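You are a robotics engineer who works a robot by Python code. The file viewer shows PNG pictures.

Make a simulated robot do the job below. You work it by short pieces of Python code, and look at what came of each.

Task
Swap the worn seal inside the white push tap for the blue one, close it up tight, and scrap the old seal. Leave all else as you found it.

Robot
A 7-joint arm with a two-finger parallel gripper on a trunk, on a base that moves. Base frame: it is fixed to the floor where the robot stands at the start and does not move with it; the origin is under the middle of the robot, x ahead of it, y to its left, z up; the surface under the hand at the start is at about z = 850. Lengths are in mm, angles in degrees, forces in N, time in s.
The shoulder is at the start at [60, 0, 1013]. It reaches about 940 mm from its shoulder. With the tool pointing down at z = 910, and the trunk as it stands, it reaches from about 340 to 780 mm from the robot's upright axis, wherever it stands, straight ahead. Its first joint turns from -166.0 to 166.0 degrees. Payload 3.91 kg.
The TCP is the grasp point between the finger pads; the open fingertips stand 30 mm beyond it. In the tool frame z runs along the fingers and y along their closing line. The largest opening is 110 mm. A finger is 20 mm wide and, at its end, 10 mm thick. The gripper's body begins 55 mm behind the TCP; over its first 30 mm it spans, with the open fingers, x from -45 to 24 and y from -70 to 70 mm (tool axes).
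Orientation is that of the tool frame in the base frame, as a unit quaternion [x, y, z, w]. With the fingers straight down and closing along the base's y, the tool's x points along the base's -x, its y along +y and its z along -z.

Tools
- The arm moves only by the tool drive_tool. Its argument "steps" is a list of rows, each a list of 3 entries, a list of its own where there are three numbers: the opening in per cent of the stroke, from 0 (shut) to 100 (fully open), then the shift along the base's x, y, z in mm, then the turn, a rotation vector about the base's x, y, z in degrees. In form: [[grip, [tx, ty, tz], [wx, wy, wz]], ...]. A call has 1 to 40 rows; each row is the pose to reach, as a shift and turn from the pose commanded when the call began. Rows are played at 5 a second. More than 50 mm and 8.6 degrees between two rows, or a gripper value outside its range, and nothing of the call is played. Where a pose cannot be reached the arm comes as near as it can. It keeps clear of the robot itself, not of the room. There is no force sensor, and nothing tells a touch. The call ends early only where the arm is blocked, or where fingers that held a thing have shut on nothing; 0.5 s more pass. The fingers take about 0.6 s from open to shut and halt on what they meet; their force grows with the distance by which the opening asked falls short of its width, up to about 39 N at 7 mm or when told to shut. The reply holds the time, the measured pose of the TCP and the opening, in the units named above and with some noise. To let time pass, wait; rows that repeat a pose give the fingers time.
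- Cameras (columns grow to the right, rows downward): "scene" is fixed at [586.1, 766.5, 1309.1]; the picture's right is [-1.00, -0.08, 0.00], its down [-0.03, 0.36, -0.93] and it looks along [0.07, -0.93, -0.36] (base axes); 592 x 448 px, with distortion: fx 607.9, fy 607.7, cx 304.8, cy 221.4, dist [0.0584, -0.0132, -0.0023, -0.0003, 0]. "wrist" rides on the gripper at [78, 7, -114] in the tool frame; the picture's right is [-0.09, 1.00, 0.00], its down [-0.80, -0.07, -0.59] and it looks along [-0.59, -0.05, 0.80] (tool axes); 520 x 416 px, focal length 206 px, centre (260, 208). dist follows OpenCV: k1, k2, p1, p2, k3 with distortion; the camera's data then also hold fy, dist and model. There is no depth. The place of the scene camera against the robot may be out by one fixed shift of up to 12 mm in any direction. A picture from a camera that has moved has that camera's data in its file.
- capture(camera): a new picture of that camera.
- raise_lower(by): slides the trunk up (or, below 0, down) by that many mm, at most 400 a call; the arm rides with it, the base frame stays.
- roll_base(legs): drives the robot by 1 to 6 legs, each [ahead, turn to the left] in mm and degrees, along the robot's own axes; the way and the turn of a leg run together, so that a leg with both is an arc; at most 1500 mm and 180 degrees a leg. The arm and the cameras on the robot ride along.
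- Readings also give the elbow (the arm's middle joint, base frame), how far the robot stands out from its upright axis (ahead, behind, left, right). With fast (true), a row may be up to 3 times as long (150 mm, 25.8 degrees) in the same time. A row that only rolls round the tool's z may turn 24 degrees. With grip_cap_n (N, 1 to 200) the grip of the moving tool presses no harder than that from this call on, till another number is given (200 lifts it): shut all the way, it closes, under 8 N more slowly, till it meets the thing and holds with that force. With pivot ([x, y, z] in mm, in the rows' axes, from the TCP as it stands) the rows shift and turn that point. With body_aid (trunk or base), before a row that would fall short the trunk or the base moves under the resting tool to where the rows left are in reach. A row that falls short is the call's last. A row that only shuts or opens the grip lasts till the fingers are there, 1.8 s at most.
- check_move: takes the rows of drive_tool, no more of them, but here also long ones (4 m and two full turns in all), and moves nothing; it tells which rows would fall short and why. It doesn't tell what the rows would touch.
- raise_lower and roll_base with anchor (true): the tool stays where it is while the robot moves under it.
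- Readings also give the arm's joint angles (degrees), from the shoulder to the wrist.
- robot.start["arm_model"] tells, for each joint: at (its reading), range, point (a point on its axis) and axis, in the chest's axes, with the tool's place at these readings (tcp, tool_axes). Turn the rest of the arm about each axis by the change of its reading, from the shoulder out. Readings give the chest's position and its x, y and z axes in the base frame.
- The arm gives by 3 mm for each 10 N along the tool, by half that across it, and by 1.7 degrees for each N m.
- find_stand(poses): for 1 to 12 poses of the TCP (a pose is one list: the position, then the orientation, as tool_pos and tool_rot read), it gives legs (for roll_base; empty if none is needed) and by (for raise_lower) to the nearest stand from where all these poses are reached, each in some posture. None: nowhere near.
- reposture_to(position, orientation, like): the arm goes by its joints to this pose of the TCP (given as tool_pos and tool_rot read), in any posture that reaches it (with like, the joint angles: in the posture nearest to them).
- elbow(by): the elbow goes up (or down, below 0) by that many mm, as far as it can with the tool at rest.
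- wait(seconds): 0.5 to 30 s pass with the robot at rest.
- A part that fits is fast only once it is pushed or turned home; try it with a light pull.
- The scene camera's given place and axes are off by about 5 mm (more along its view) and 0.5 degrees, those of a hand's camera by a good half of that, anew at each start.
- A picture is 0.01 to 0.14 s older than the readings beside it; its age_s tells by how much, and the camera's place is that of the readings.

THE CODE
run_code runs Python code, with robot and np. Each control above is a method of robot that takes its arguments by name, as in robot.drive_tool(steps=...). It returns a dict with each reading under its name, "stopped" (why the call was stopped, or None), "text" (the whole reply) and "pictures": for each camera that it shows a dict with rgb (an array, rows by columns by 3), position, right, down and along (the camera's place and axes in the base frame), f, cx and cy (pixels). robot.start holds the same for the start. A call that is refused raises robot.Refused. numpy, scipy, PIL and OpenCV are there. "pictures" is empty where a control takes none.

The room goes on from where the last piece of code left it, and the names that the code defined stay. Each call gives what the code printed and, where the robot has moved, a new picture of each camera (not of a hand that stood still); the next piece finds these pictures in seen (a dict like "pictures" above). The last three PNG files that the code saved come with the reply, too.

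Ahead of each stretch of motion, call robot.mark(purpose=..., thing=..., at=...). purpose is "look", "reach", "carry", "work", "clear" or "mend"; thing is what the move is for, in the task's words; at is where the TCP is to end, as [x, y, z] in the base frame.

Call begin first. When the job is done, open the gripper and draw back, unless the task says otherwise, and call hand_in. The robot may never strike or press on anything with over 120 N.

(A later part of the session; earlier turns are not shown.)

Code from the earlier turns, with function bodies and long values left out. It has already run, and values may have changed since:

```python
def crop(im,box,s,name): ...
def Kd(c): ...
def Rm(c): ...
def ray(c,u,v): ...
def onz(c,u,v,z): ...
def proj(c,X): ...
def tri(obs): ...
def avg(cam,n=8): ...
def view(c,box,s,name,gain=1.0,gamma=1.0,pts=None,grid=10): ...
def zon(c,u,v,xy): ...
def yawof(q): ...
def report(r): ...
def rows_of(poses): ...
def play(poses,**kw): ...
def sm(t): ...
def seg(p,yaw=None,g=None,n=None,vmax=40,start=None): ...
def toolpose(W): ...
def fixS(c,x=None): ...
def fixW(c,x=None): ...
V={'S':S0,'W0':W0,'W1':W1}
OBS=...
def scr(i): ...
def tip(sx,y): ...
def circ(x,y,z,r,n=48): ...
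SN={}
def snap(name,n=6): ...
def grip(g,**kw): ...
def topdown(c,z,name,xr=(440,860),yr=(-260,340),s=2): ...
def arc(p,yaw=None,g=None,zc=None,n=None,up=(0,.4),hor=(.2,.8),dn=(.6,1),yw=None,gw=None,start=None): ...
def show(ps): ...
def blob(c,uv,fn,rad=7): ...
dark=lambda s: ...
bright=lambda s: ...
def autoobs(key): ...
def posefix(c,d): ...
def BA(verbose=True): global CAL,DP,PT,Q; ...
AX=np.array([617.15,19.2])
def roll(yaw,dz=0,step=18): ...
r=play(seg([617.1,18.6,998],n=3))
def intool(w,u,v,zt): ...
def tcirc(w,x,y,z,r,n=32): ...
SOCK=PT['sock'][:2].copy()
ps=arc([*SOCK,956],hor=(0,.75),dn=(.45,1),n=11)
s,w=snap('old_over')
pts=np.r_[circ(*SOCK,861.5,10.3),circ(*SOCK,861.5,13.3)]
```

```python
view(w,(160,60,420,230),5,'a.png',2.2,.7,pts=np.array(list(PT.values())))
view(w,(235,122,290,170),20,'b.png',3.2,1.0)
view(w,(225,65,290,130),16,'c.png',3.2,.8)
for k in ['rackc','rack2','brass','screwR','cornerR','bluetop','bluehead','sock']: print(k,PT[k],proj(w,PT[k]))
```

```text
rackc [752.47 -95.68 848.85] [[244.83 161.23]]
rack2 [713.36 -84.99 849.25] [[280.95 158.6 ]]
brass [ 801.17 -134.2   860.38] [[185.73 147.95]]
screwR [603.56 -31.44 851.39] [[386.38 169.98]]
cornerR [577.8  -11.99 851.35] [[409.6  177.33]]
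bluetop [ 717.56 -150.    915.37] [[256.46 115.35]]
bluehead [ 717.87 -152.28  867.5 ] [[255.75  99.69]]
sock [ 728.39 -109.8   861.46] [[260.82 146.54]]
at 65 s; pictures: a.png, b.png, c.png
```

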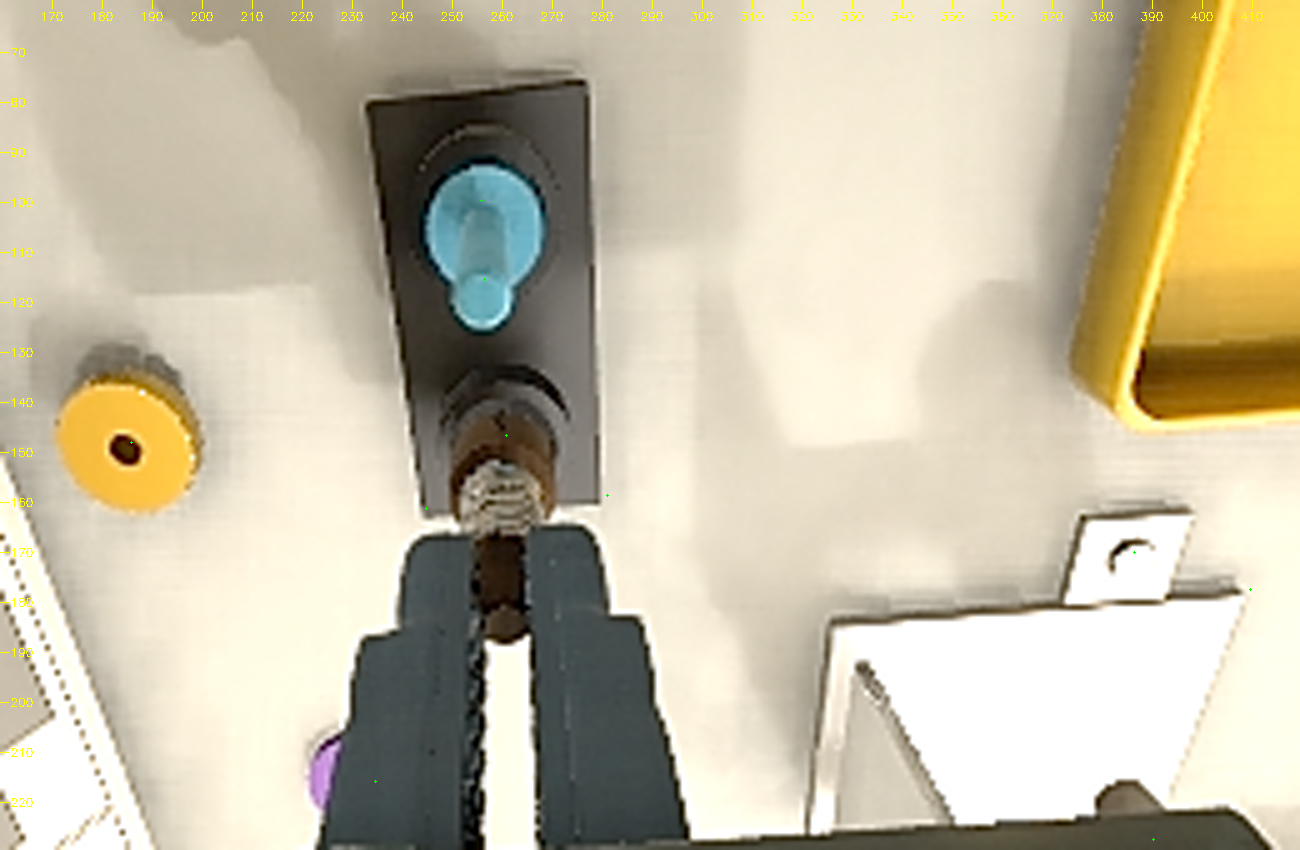

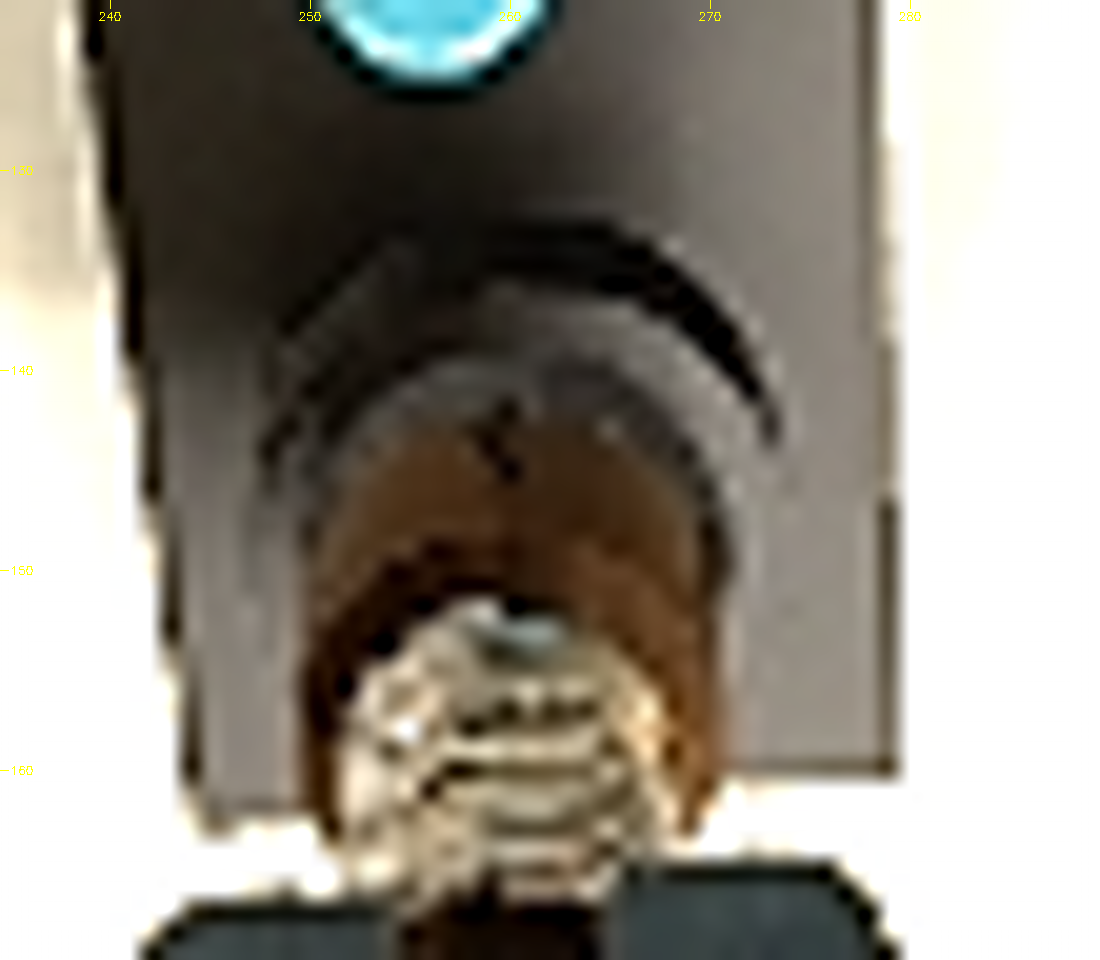

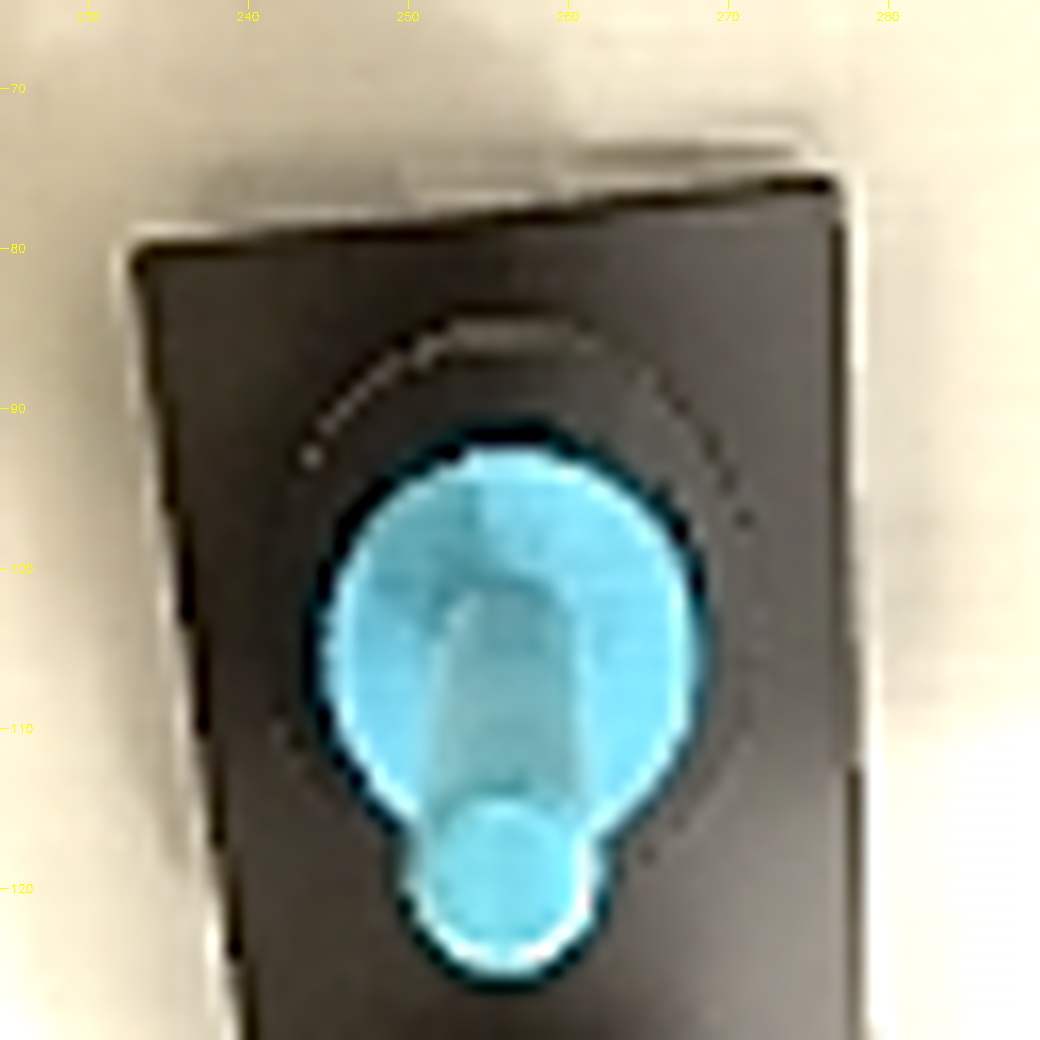

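```python
V['oo']=SN['old_over'][1]
for k,uv in dict(sock=(260.4,149.3),bluehead=(256.3,105.7),bluetop=(255.9,120.0),rackc=(243.8,162.7),rack2=(279.7,160.3),brass=(184.6,149.4),screwR=(385.9,171),cornerR=(408.3,178.3)).items(): OBS[k]['oo']=uv
OBS['rack3']={'oo':(232.3,79.8),'ca':(453.9,47.3)};OBS['rack4']={'oo':(277.2,75.4),'ca':(422,86.2)}
BA()
w=fixW(posefix(V['oo'],DP['oo']))
for k in ['sock','bluehead','bluetop']: print(k,'tool',w['Rt'].T@(PT[k]-w['tcp']),'base',PT[k]-w['tcp'])
pts=np.r_[circ(*PT['sock'],10.3),circ(*PT['sock'],13.3),tcirc(w,0,-.3,63.3,9.4),tcirc(w,0,-.3,80,9.4),tcirc(w,.3,-.1,18.3,3.6)]
view(w,(235,125,290,192),15,'b.png',3.2,.8,pts=pts)
view(fixS(SN['old_over'][0]),(235,235,285,305),14,'a.png',1.8,.8,pts=pts)
```

```text
screwR [603.76 -31.3  852.16] max res 0.31 4
screwL [630.47  69.19 852.44] max res 0.31 4
cornerR [578.3  -11.96 851.8 ] max res 0.37 5
cornerL [598.2   64.67 851.73] max res 0.58 4
cornerB [690.51  40.07 852.64] max res 0.33 3
d1 [584.72 129.71 880.41] max res 0.15 5
d2 [590.66 120.89 880.19] max res 0.15 6
d3 [590.53 110.19 880.35] max res 0.11 7
d4 [584.3  101.53 880.3 ] max res 0.13 7
d5 [574.21  98.01 880.36] max res 0.16 6
green [774.1   59.09 870.37] max res 0.15 4
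purple [794.49 -28.88 852.37] max res 0.06 2
brass [ 801.51 -133.7   861.44] max res 0.1 3
rackc [752.76 -95.   849.81] max res 0.42 5
btn [617.32  19.76 980.95] max res 0.17 3
platetop [680.72  32.73 937.53] max res 0.02 2
rack2 [713.85 -84.29 850.28] max res 0.51 4
sock [ 728.56 -108.32  863.37] max res 0.14 4
bluetop [ 717.84 -148.1   917.16] max res 0.07 3
bluehead [ 717.89 -148.78  871.43] max res 0.73 4
stem [617.57  19.2  975.53] max res 0.25 2
btn2 [665.98 111.65 864.73] max res 0.24 3
rack3 [ 732.03 -172.09  851.39] max res 0.01 2
rack4 [ 693.63 -161.66  850.25] max res 0.08 2
CAL [ -1.97 -20.09  -6.71  -0.28   0.28  -0.16  -2.27  -1.68   1.36   0.18
  -0.3    0.08] Q [ 23.41 -63.3   45.84  25.18  29.89  10.12] cost 36.04412540139318
W0 [ 0.53  0.31 -0.08  0.02 -0.06  0.15] true tcp [ 429.63  -23.49 1116.92] [0.06 0.02]
W1 [0.12 0.24 0.33 0.08 0.06 0.  ] true tcp [ 620.46   18.65 1047.71] [-0.15  0.03]
up [ 0.68 -0.02  1.23  0.01 -0.    0.09] true tcp [ 616.24   19.31 1029.61] [-0.19 -0.03]
dn [-0.25  0.06  0.25 -0.12  0.03 -0.08] true tcp [665.9  112.48 881.56] [ 0.09 -0.21]
ca [-0.16 -0.92 -0.67 -0.03 -0.06 -0.01] true tcp [ 616.72   19.93 1016.59] [ 0.13 -0.27]
bg [-0.09  0.55 -0.4   0.02 -0.12 -0.04] true tcp [617.35  19.81 997.02] [-0.29 -0.11]
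oo [-0.84 -0.21 -0.42  0.01  0.01 -0.01] true tcp [ 728.5  -109.12  953.69] [-0.03  0.1 ]
sock tool [-0.65  0.07 90.32] base [  0.06   0.8  -90.32]
bluehead tool [41.18 -0.12 82.2 ] base [-10.61 -39.66 -82.26]
bluetop tool [40.47  0.14 36.46] base [-10.66 -38.98 -36.53]
at 65 s; pictures: b.png, a.png
```

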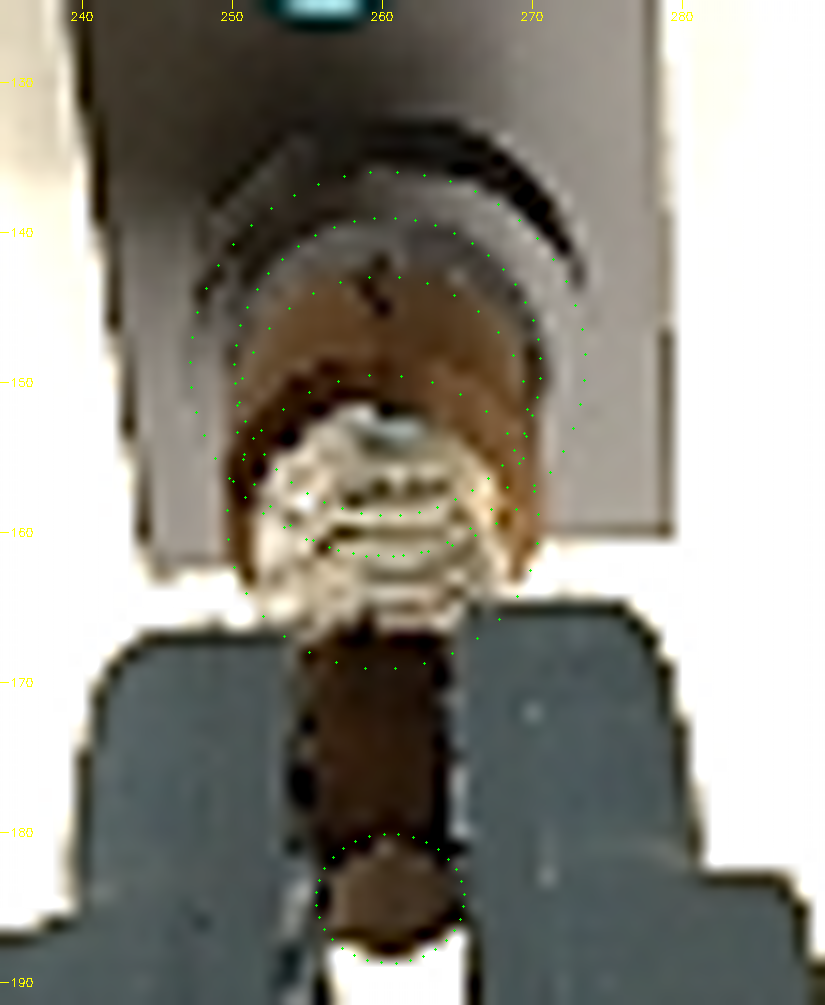

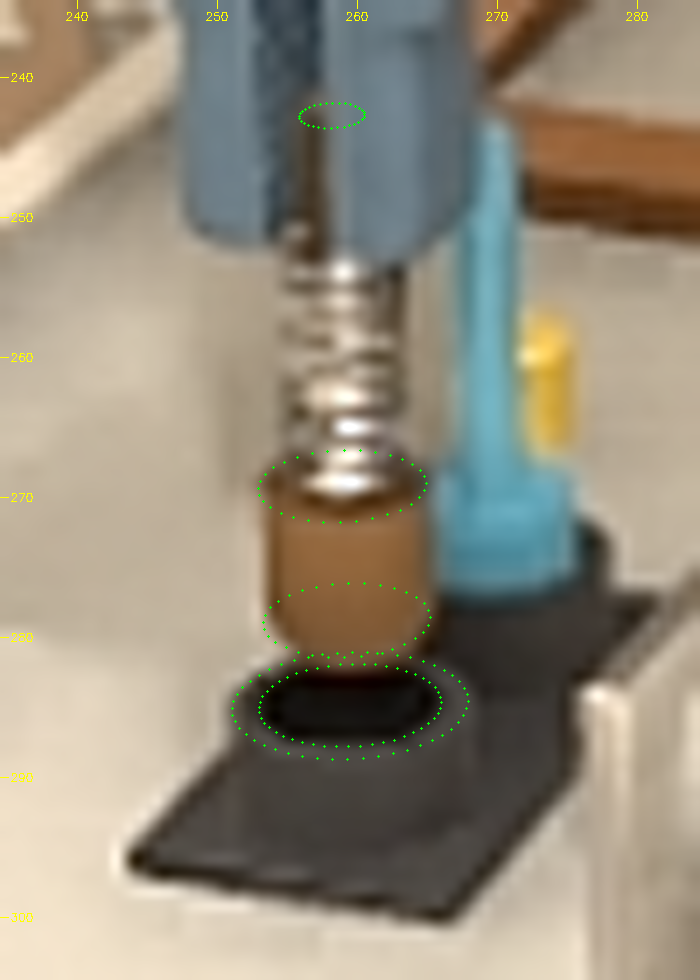

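```python
OLDC=np.array([728.3,-108.8,937.8])
robot.mark(purpose='carry',thing='worn seal with the spring',at=OLDC.tolist())
r=play(seg(OLDC,n=6))
s,w=snap('old_in')
view(s,(235,235,285,305),10,'a.png',1.8,.8)
if r['tool_pos'][2]<938.5:
    robot.mark(purpose='clear',thing='worn seal with the spring',at=OLDC.tolist())
    grip(22)
    s,w=snap('old_rel')
    NEWC=np.array([717.75,-149.0,927.6])
    robot.mark(purpose='reach',thing='blue seal',at=NEWC.tolist())
    play(arc(NEWC,hor=(0,.9),dn=(.5,1),n=7))
    s,w=snap('new_pre')
view(s,(235,225,295,305),10,'b.png',1.8,.8)
view(w,(225,140,295,230),11,'c.png',2.5,.8,pts=np.r_[tcirc(w,0,0,8.2,3.6),tcirc(w,0,0,53.7,9.4)])
```

```text
t 67.0 stopped None pos [729.7, -108.5, 937.7] yaw 75.2 tilt [ 0.16 -0.02] open 6.6 | cmd [ 728.3 -108.8  937.8] 75.0 0.0 | J [19.5, 56.2, 24.4, 51.7, -20.6, 75.6, -75.0]
old_in tcp from cam [ 729.58 -107.93  936.39] err [ 1.28  0.87 -1.41] tool z [-0.07  0.18]
t 67.6 stopped None pos [729.8, -108.8, 937.5] yaw 75.0 tilt [ 0.16 -0.02] open 21.8 | cmd [ 728.3 -108.8  937.8] 75.0 22.0 | J [19.5, 56.3, 24.4, 51.6, -20.6, 75.6, -75.0]
old_rel tcp from cam [ 729.68 -108.15  936.08] err [ 1.38  0.65 -1.72] tool z [-0.09  0.17]
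t 69.5 stopped None pos [717.6, -148.8, 929.9] yaw 75.0 tilt [0. 0.] open 21.8 | cmd [ 717.75 -149.    927.6 ] 75.0 22.0 | J [23.2, 55.9, 24.1, 53.8, -20.5, 73.8, -78.2]
new_pre tcp from cam [ 717.96 -148.89  927.57] err [ 0.21  0.11 -0.03] tool z [-0.01  0.14]
at 69 s; pictures: scene, wrist, a.png, b.png, c.png
```

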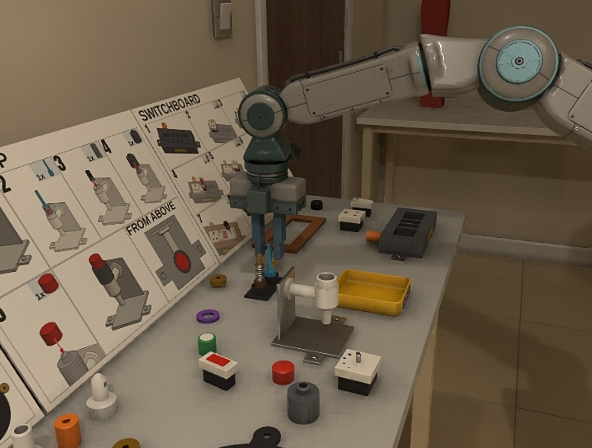

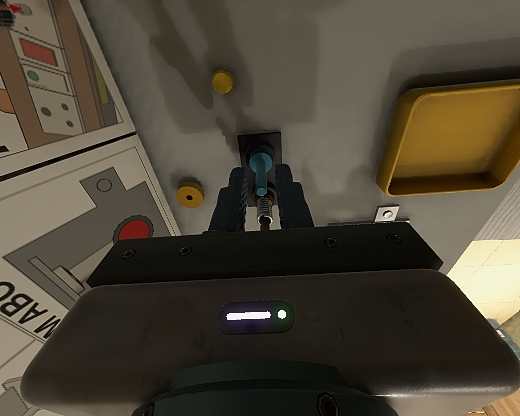

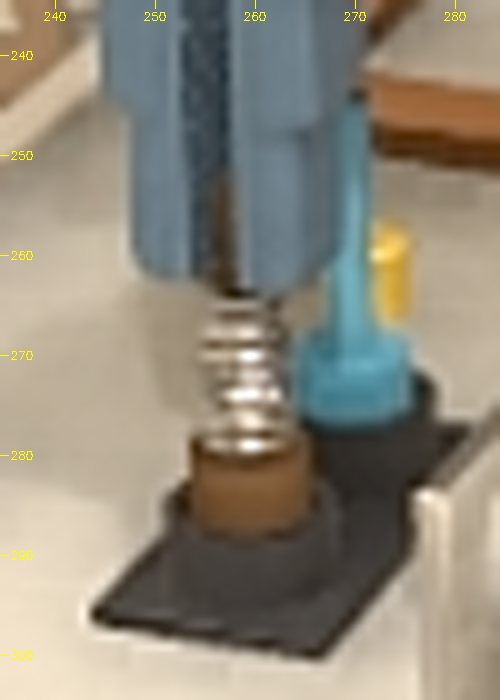

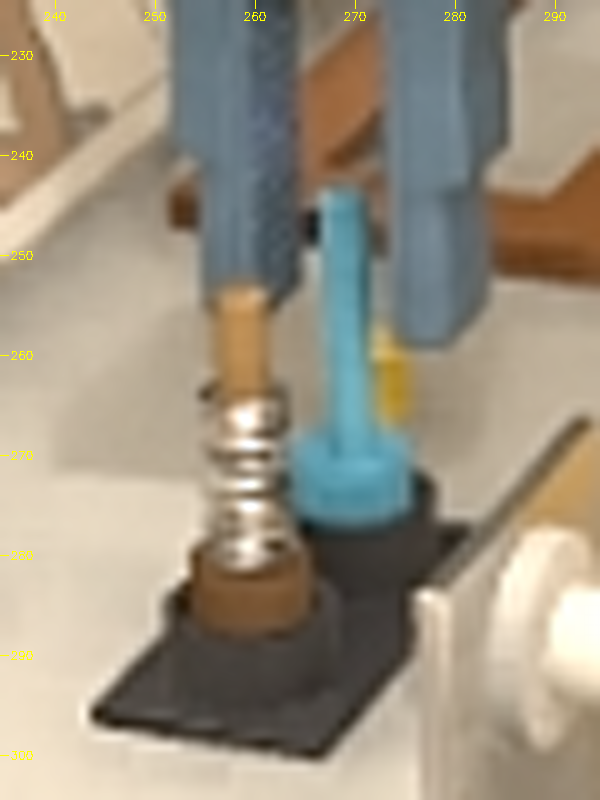

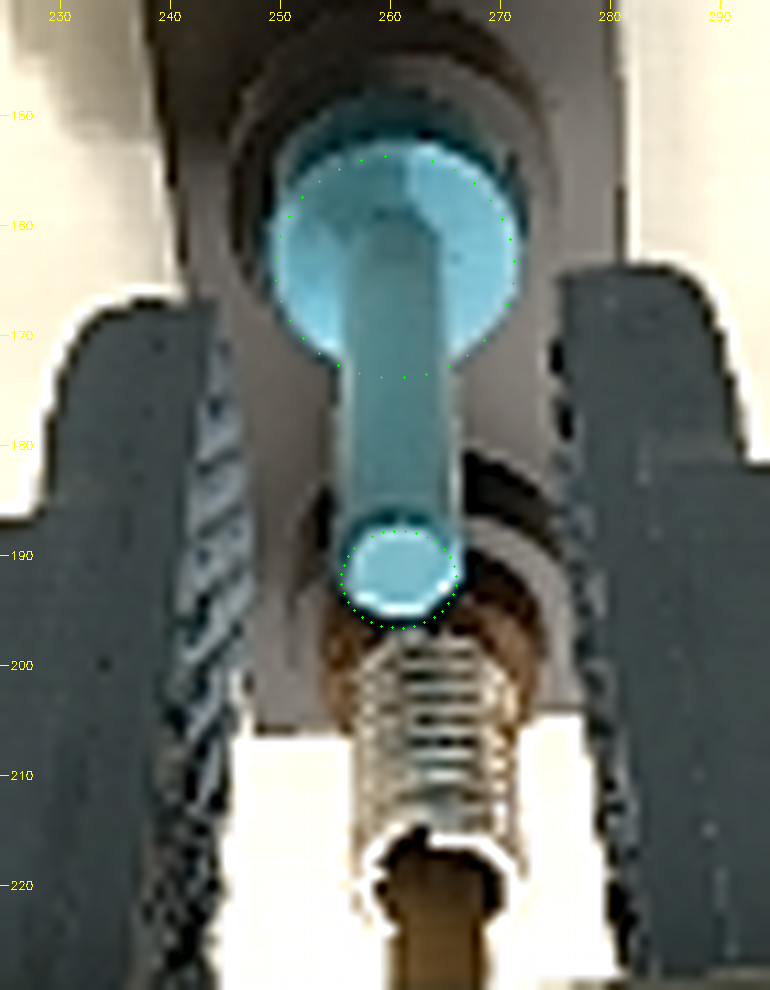

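```python
grip(0,grip_cap_n=200)
s,w=snap('new_grip')
view(w,(235,135,290,205),10,'a.png',2.5,.8)
AX=np.array([617.4,19.3])
robot.mark(purpose='carry',thing='blue seal',at=[617.3,18.5,986])
ps=arc([617.3,18.5,1029],zc=1040,up=(0,.55),hor=(.25,.92),dn=(.78,1),n=15)
play(ps)
s,w=snap('new_over')
pts=np.r_[circ(*AX,944.2,10.4),circ(*AX,944.2,13.5),tcirc(w,0,0,10,3.6),tcirc(w,0,0,55.5,9.5),tcirc(w,0,0,72,9.5)]
view(s,(300,225,355,305),12,'b.png',1.3,pts=pts)
view(w,(232,122,290,200),14,'c.png',1.8,.8,pts=pts)
```

```text
t 70.0 stopped None pos [717.7, -148.7, 929.8] yaw 75.0 tilt [ 0.07 -0.09] open 6.5 | cmd [ 717.75 -149.    927.6 ] 75.0 0.0 | J [23.2, 56.0, 24.1, 53.8, -20.5, 73.8, -78.2]
new_grip tcp from cam [ 718.   -148.75  927.38] err [ 0.25  0.25 -0.22] tool z [-0.03  0.15]
t 73.3 stopped None pos [617.7, 17.4, 1029.8] yaw 75.0 tilt [ 0.16 -0.02] open 6.5 | cmd [ 617.3   18.5 1029. ] 75.0 0.0 | J [18.0, 31.7, 29.8, 82.2, -15.9, 70.3, -61.6]
new_over tcp from cam [ 617.77   18.7  1029.82] err [0.47 0.2  0.82] tool z [0.05 0.15]
at 73 s; pictures: scene, wrist, a.png, b.png, c.png
```

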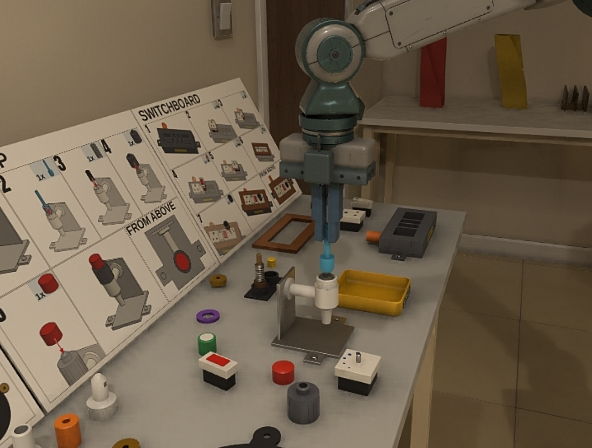

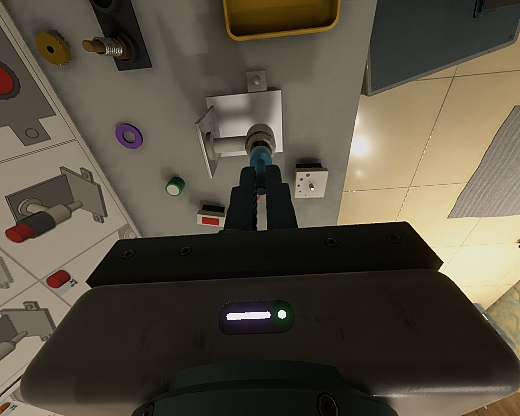

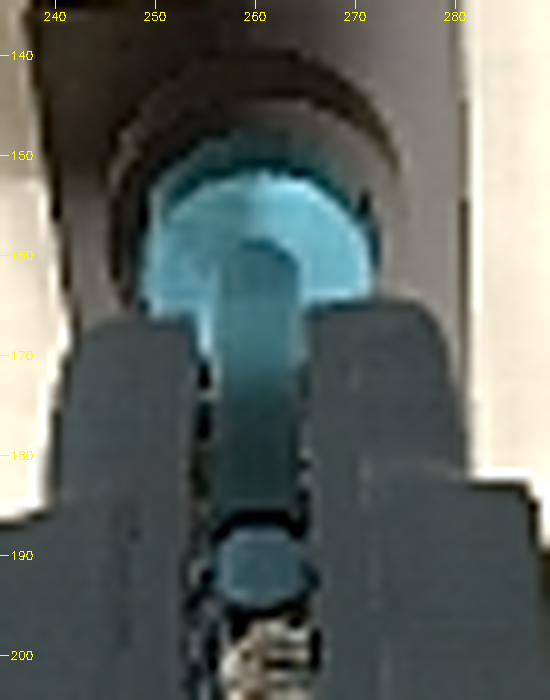

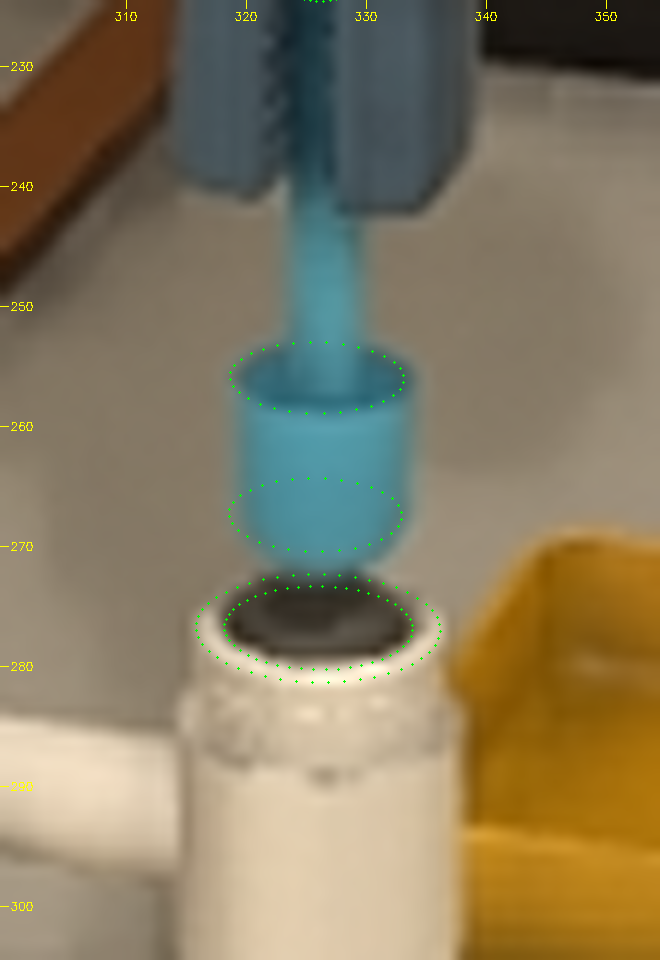

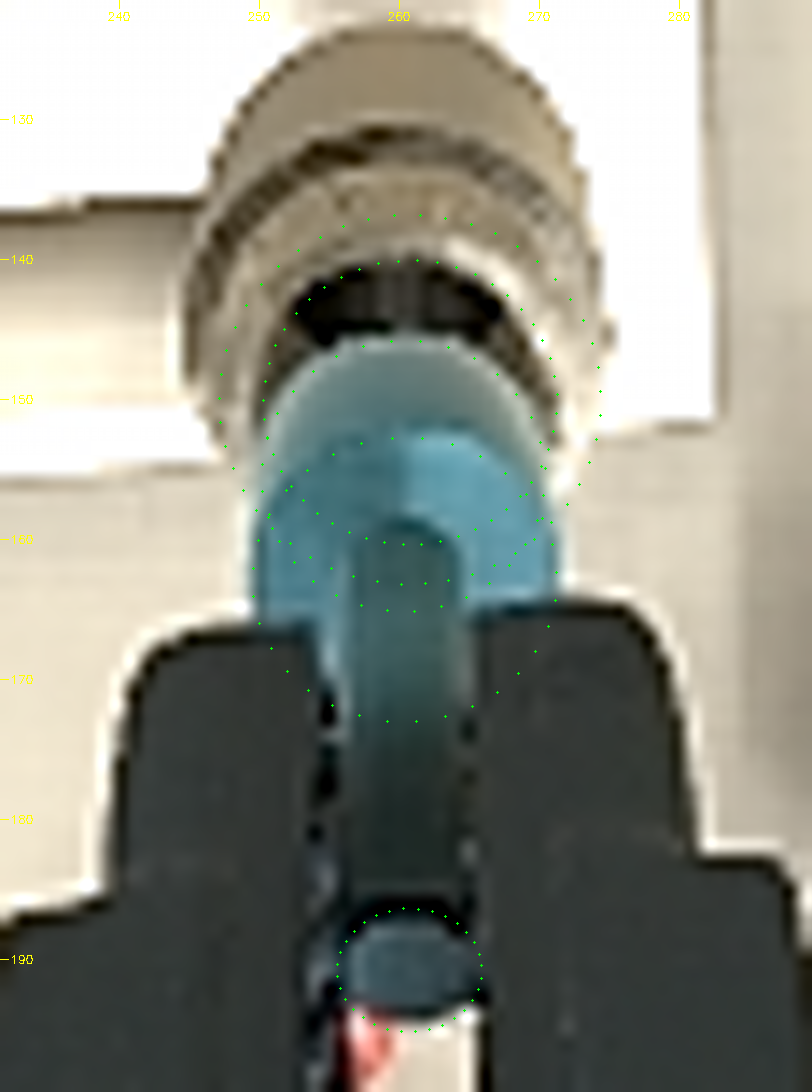

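```python
robot.mark(purpose='carry',thing='blue seal',at=[617.4,19.1,985])
ps=seg([617.4,19.1,983],n=10)
r=play(ps)
s,w=snap('new_in')
pts=np.r_[circ(*AX,944.2,10.4),circ(*AX,975.5,3.6,16)]
view(s,(300,225,355,305),12,'b.png',1.5,pts=pts)
view(w,(232,132,290,205),14,'c.png',1.8,.8,pts=pts)
```

```text
t 75.6 stopped None pos [616.4, 19.2, 985.1] yaw 75.0 tilt [0. 0.] open 6.5 | cmd [617.4  19.1 983. ] 75.0 0.0 | J [17.5, 33.9, 28.7, 86.2, -17.2, 64.3, -60.4]
new_in tcp from cam [616.59  20.51 985.84] err [-0.81  1.41  2.84] tool z [0.03 0.09]
at 76 s; pictures: scene, wrist, b.png, c.png
```

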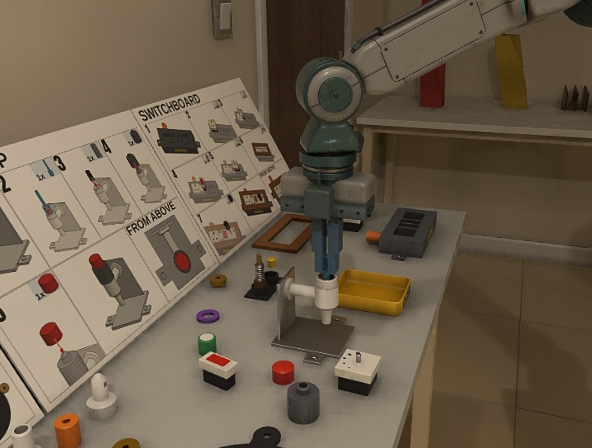

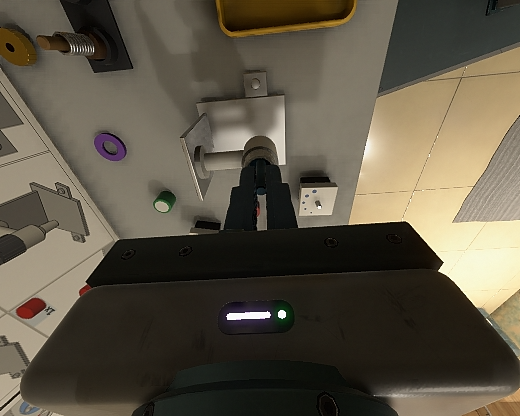

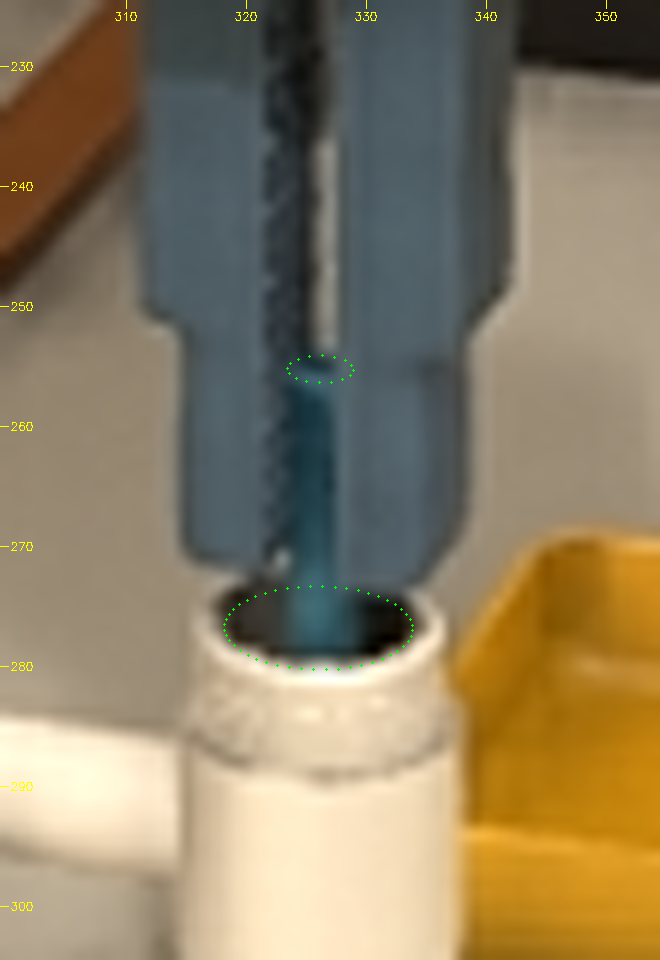

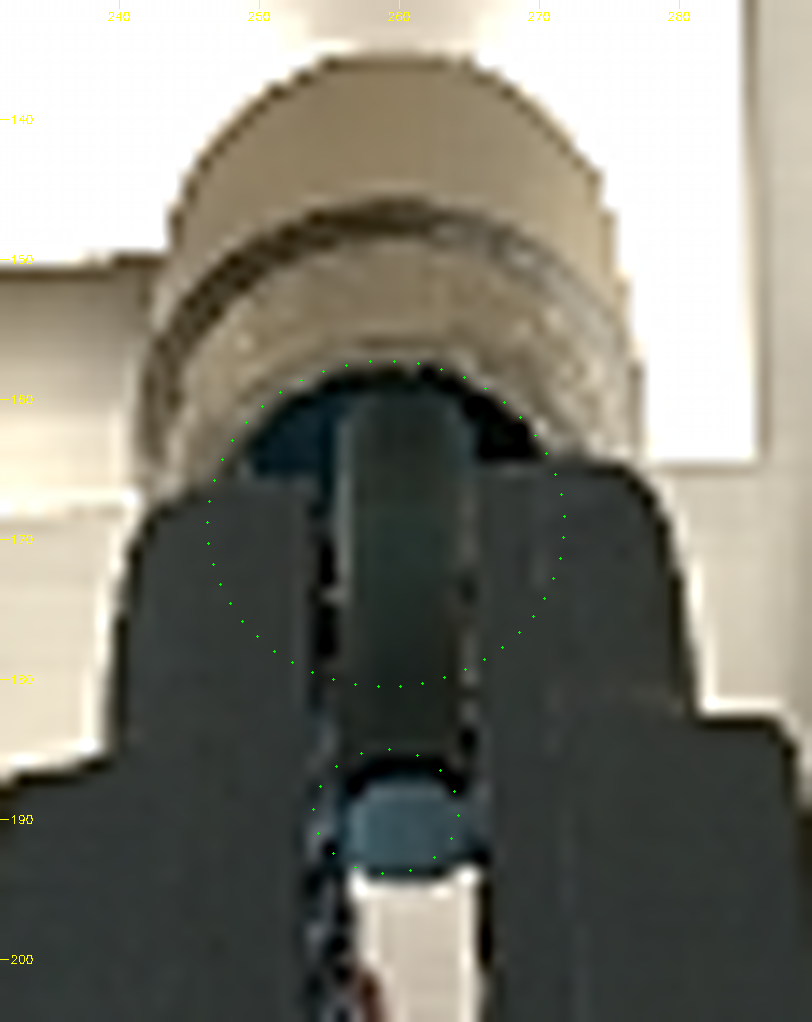

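```python
robot.mark(purpose='clear',thing='blue seal',at=[617.4,19.1,985])
play([(np.array([617.4,19.1,985]),75,0),(np.array([617.4,19.1,985]),75,24)])
SPRC=np.array([728.3,-108.8,919.5])
robot.mark(purpose='reach',thing='spring of the tap',at=SPRC.tolist())
ps=arc([728.3,-108.8,940],g=28,zc=1020,up=(0,.35),hor=(.22,.8),dn=(.55,1),n=15)
play(ps)
s,w=snap('spr_above')
SK=PT['sock'][:2]
pts=np.r_[circ(*SK,917.2,3.6,16),circ(*SK,899.7,7,24),circ(*SK,871.5,9.5,24),circ(*AX,944.2,10.4),circ(*AX,975.5,3.6,16)]
view(s,(235,225,355,305),9,'b.png',1.5,pts=pts)
view(w,(232,132,290,205),14,'c.png',2.2,.8,pts=pts)
```

```text
t 76.3 stopped None pos [616.5, 19.5, 984.9] yaw 75.2 tilt [0. 0.] open 24.0 | cmd [617.4  19.1 985. ] 75.0 24.0 | J [17.5, 33.8, 28.7, 86.3, -17.2, 64.3, -60.4]
t 79.6 stopped None pos [728.5, -108.6, 939.8] yaw 75.0 tilt [ 0.07 -0.09] open 27.6 | cmd [ 728.3 -108.8  940. ] 75.0 28.0 | J [19.4, 56.0, 24.3, 51.8, -20.4, 75.7, -75.1]
spr_above tcp from cam [ 728.79 -108.24  938.55] err [ 0.49  0.56 -1.45] tool z [-0.01  0.12]
at 80 s; pictures: scene, wrist, b.png, c.png
```

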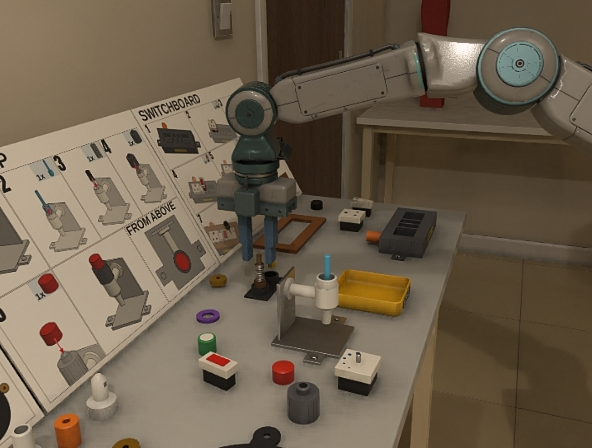

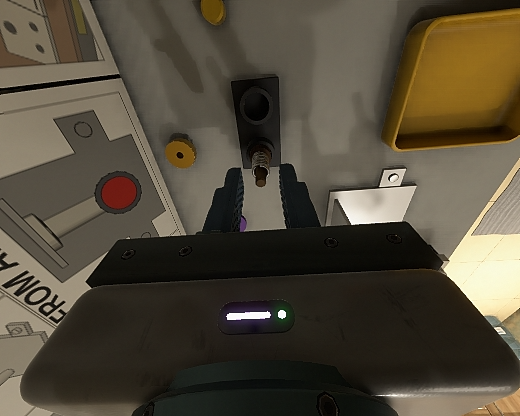

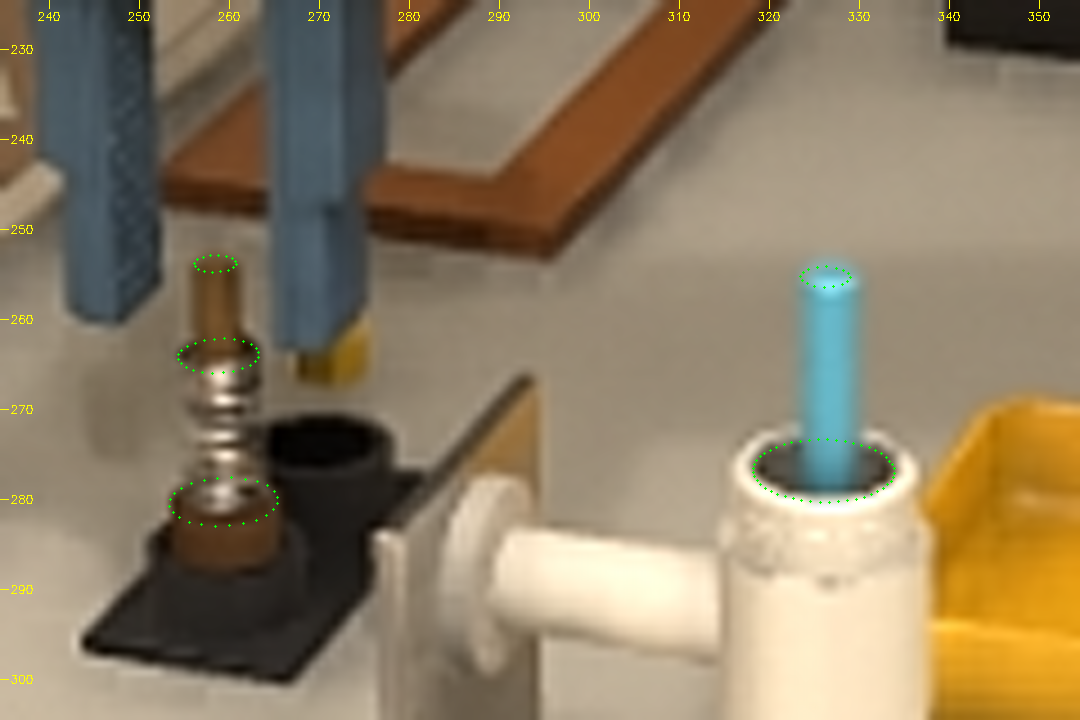

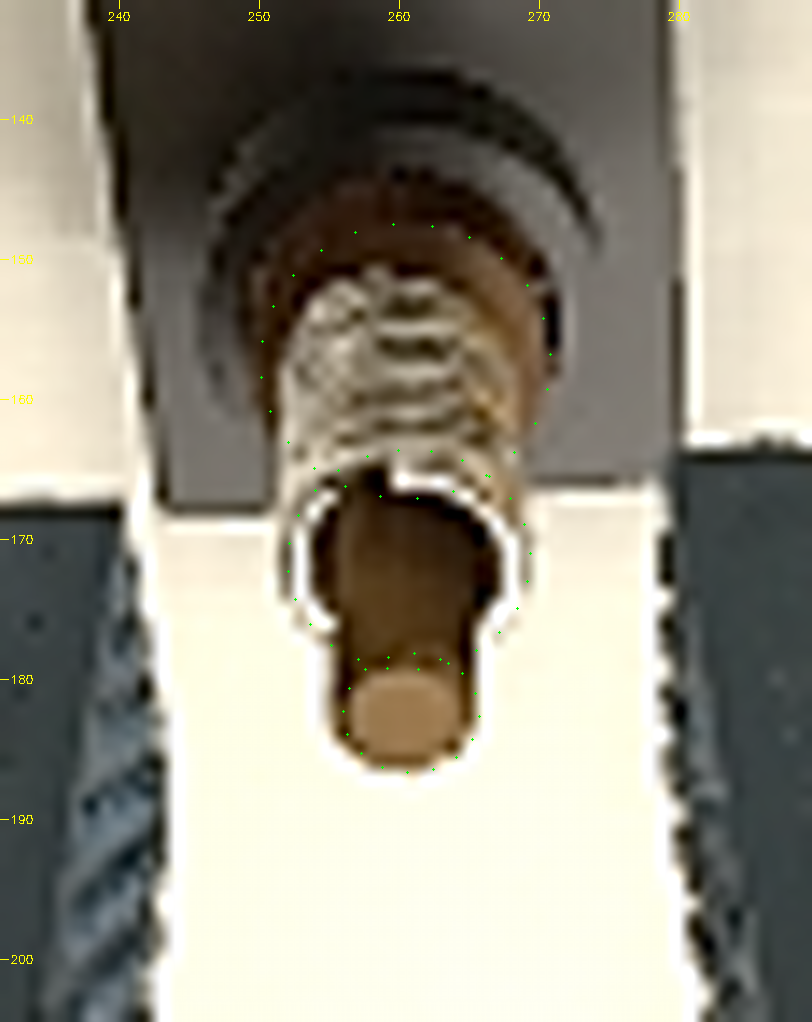

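```python
SPRC=np.array([728.4,-108.8,919.6])
play(seg(SPRC,g=24,n=4))
grip(0,grip_cap_n=15)
s,w=snap('spr_grip')
view(s,(235,225,295,305),9,'a.png',1.5,pts=pts)
robot.mark(purpose='carry',thing='spring of the tap',at=[617,19.5,977.5])
play(seg(SPRC+[0,0,56],n=9))
s,w=snap('spr_up')
view(s,(235,205,295,305),9,'b.png',1.5,pts=pts)
view(w,(232,132,290,205),14,'c.png',2.2,.8)
```

```text
t 80.9 stopped None pos [728.0, -108.6, 919.7] yaw 75.2 tilt [-0.02 -0.16] open 24.4 | cmd [ 728.4 -108.8  919.6] 75.0 24.0 | J [19.5, 56.9, 24.0, 53.3, -20.7, 73.3, -74.8]
t 82.7 stopped None pos [728.0, -108.9, 919.8] yaw 75.2 tilt [0. 0.] open 13.7 | cmd [ 728.4 -108.8  919.6] 75.0 0.0 | J [19.6, 56.8, 24.0, 53.3, -20.6, 73.3, -74.8]
spr_grip tcp from cam [ 727.83 -108.09  919.65] err [-0.57  0.71  0.05] tool z [0.06 0.09]
t 84.9 stopped None pos [727.8, -110.0, 975.0] yaw 75.0 tilt [0. 0.] open 13.6 | cmd [ 728.4 -108.8  975.6] 75.0 0.0 | J [18.8, 54.7, 24.3, 47.9, -19.8, 80.5, -75.9]
spr_up tcp from cam [ 729.22 -108.37  975.37] err [ 0.82  0.43 -0.23] tool z [0.03 0.05]
at 85 s; pictures: scene, wrist, a.png, b.png, c.png
```

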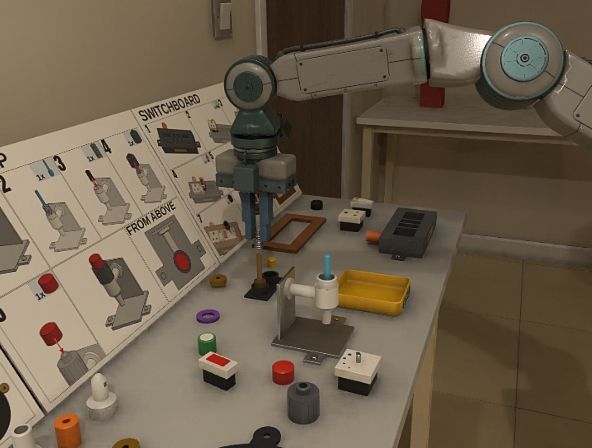

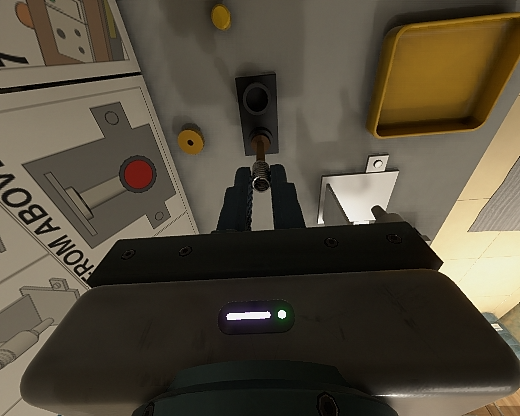

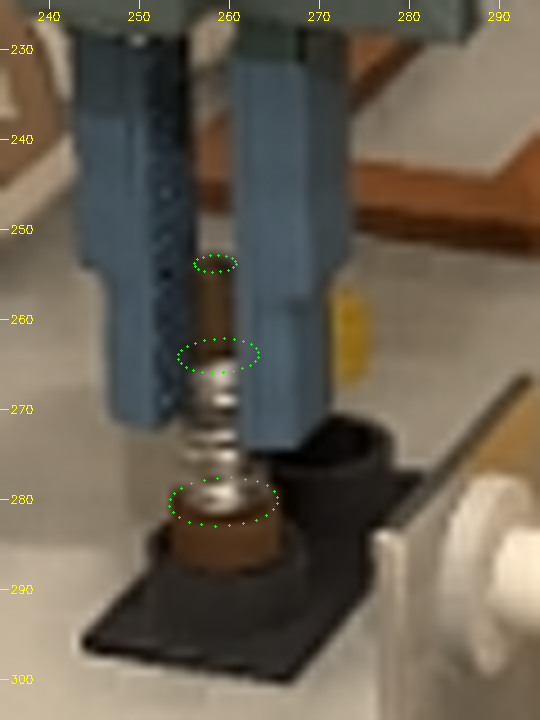

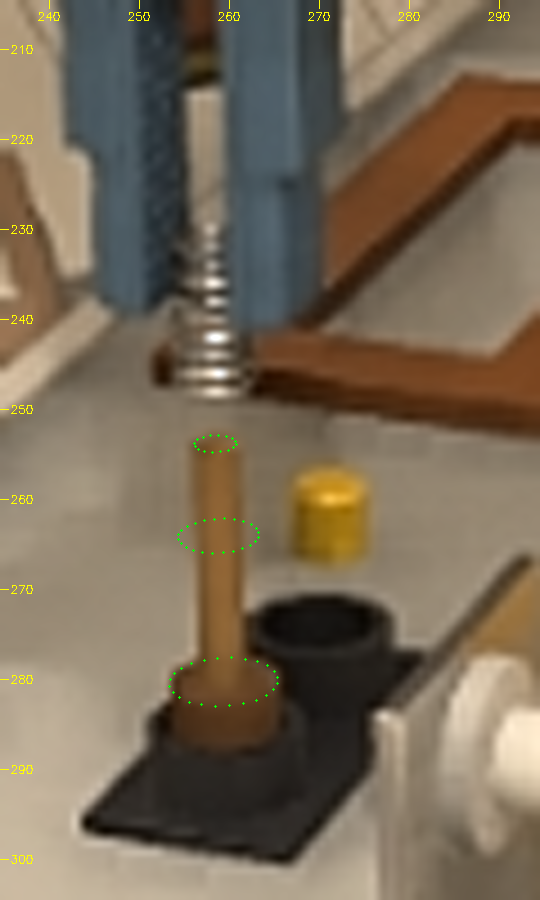

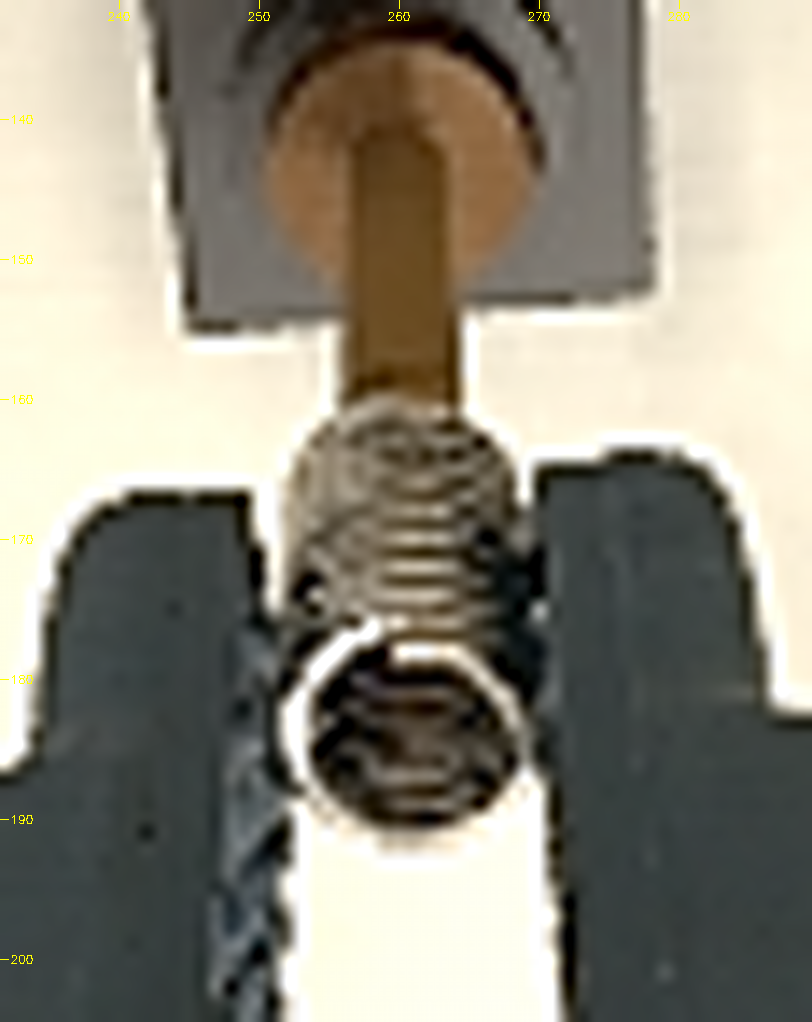

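```python
print(intool(w,260.6,184.0,19.7))
ps=arc([617.2,19.0,1030.5],zc=1040,up=(0,.55),hor=(.1,.9),dn=(.72,1),n=11)
play(ps)
s,w=snap('spr_over')
pts=np.r_[circ(*AX,944.2,10.4),circ(*AX,975.5,3.6,16),tcirc(w,0,0,19.7,7),tcirc(w,0,0,47.8,7)]
view(s,(300,215,355,295),12,'b.png',1.3,pts=pts)
view(w,(232,128,290,200),14,'c.png',1.8,.8,pts=pts)
```

```text
[-0.11 -0.06 19.7 ]
t 87.6 stopped None pos [618.8, 18.7, 1030.3] yaw 75.0 tilt [ 0.16 -0.02] open 13.6 | cmd [ 617.2   19.  1030.5] 75.0 0.0 | J [17.9, 31.9, 29.9, 82.0, -16.1, 70.5, -61.3]
spr_over tcp from cam [ 618.34   20.92 1029.94] err [ 1.14  1.92 -0.56] tool z [-0.03  0.12]
at 88 s; pictures: scene, wrist, b.png, c.png
```

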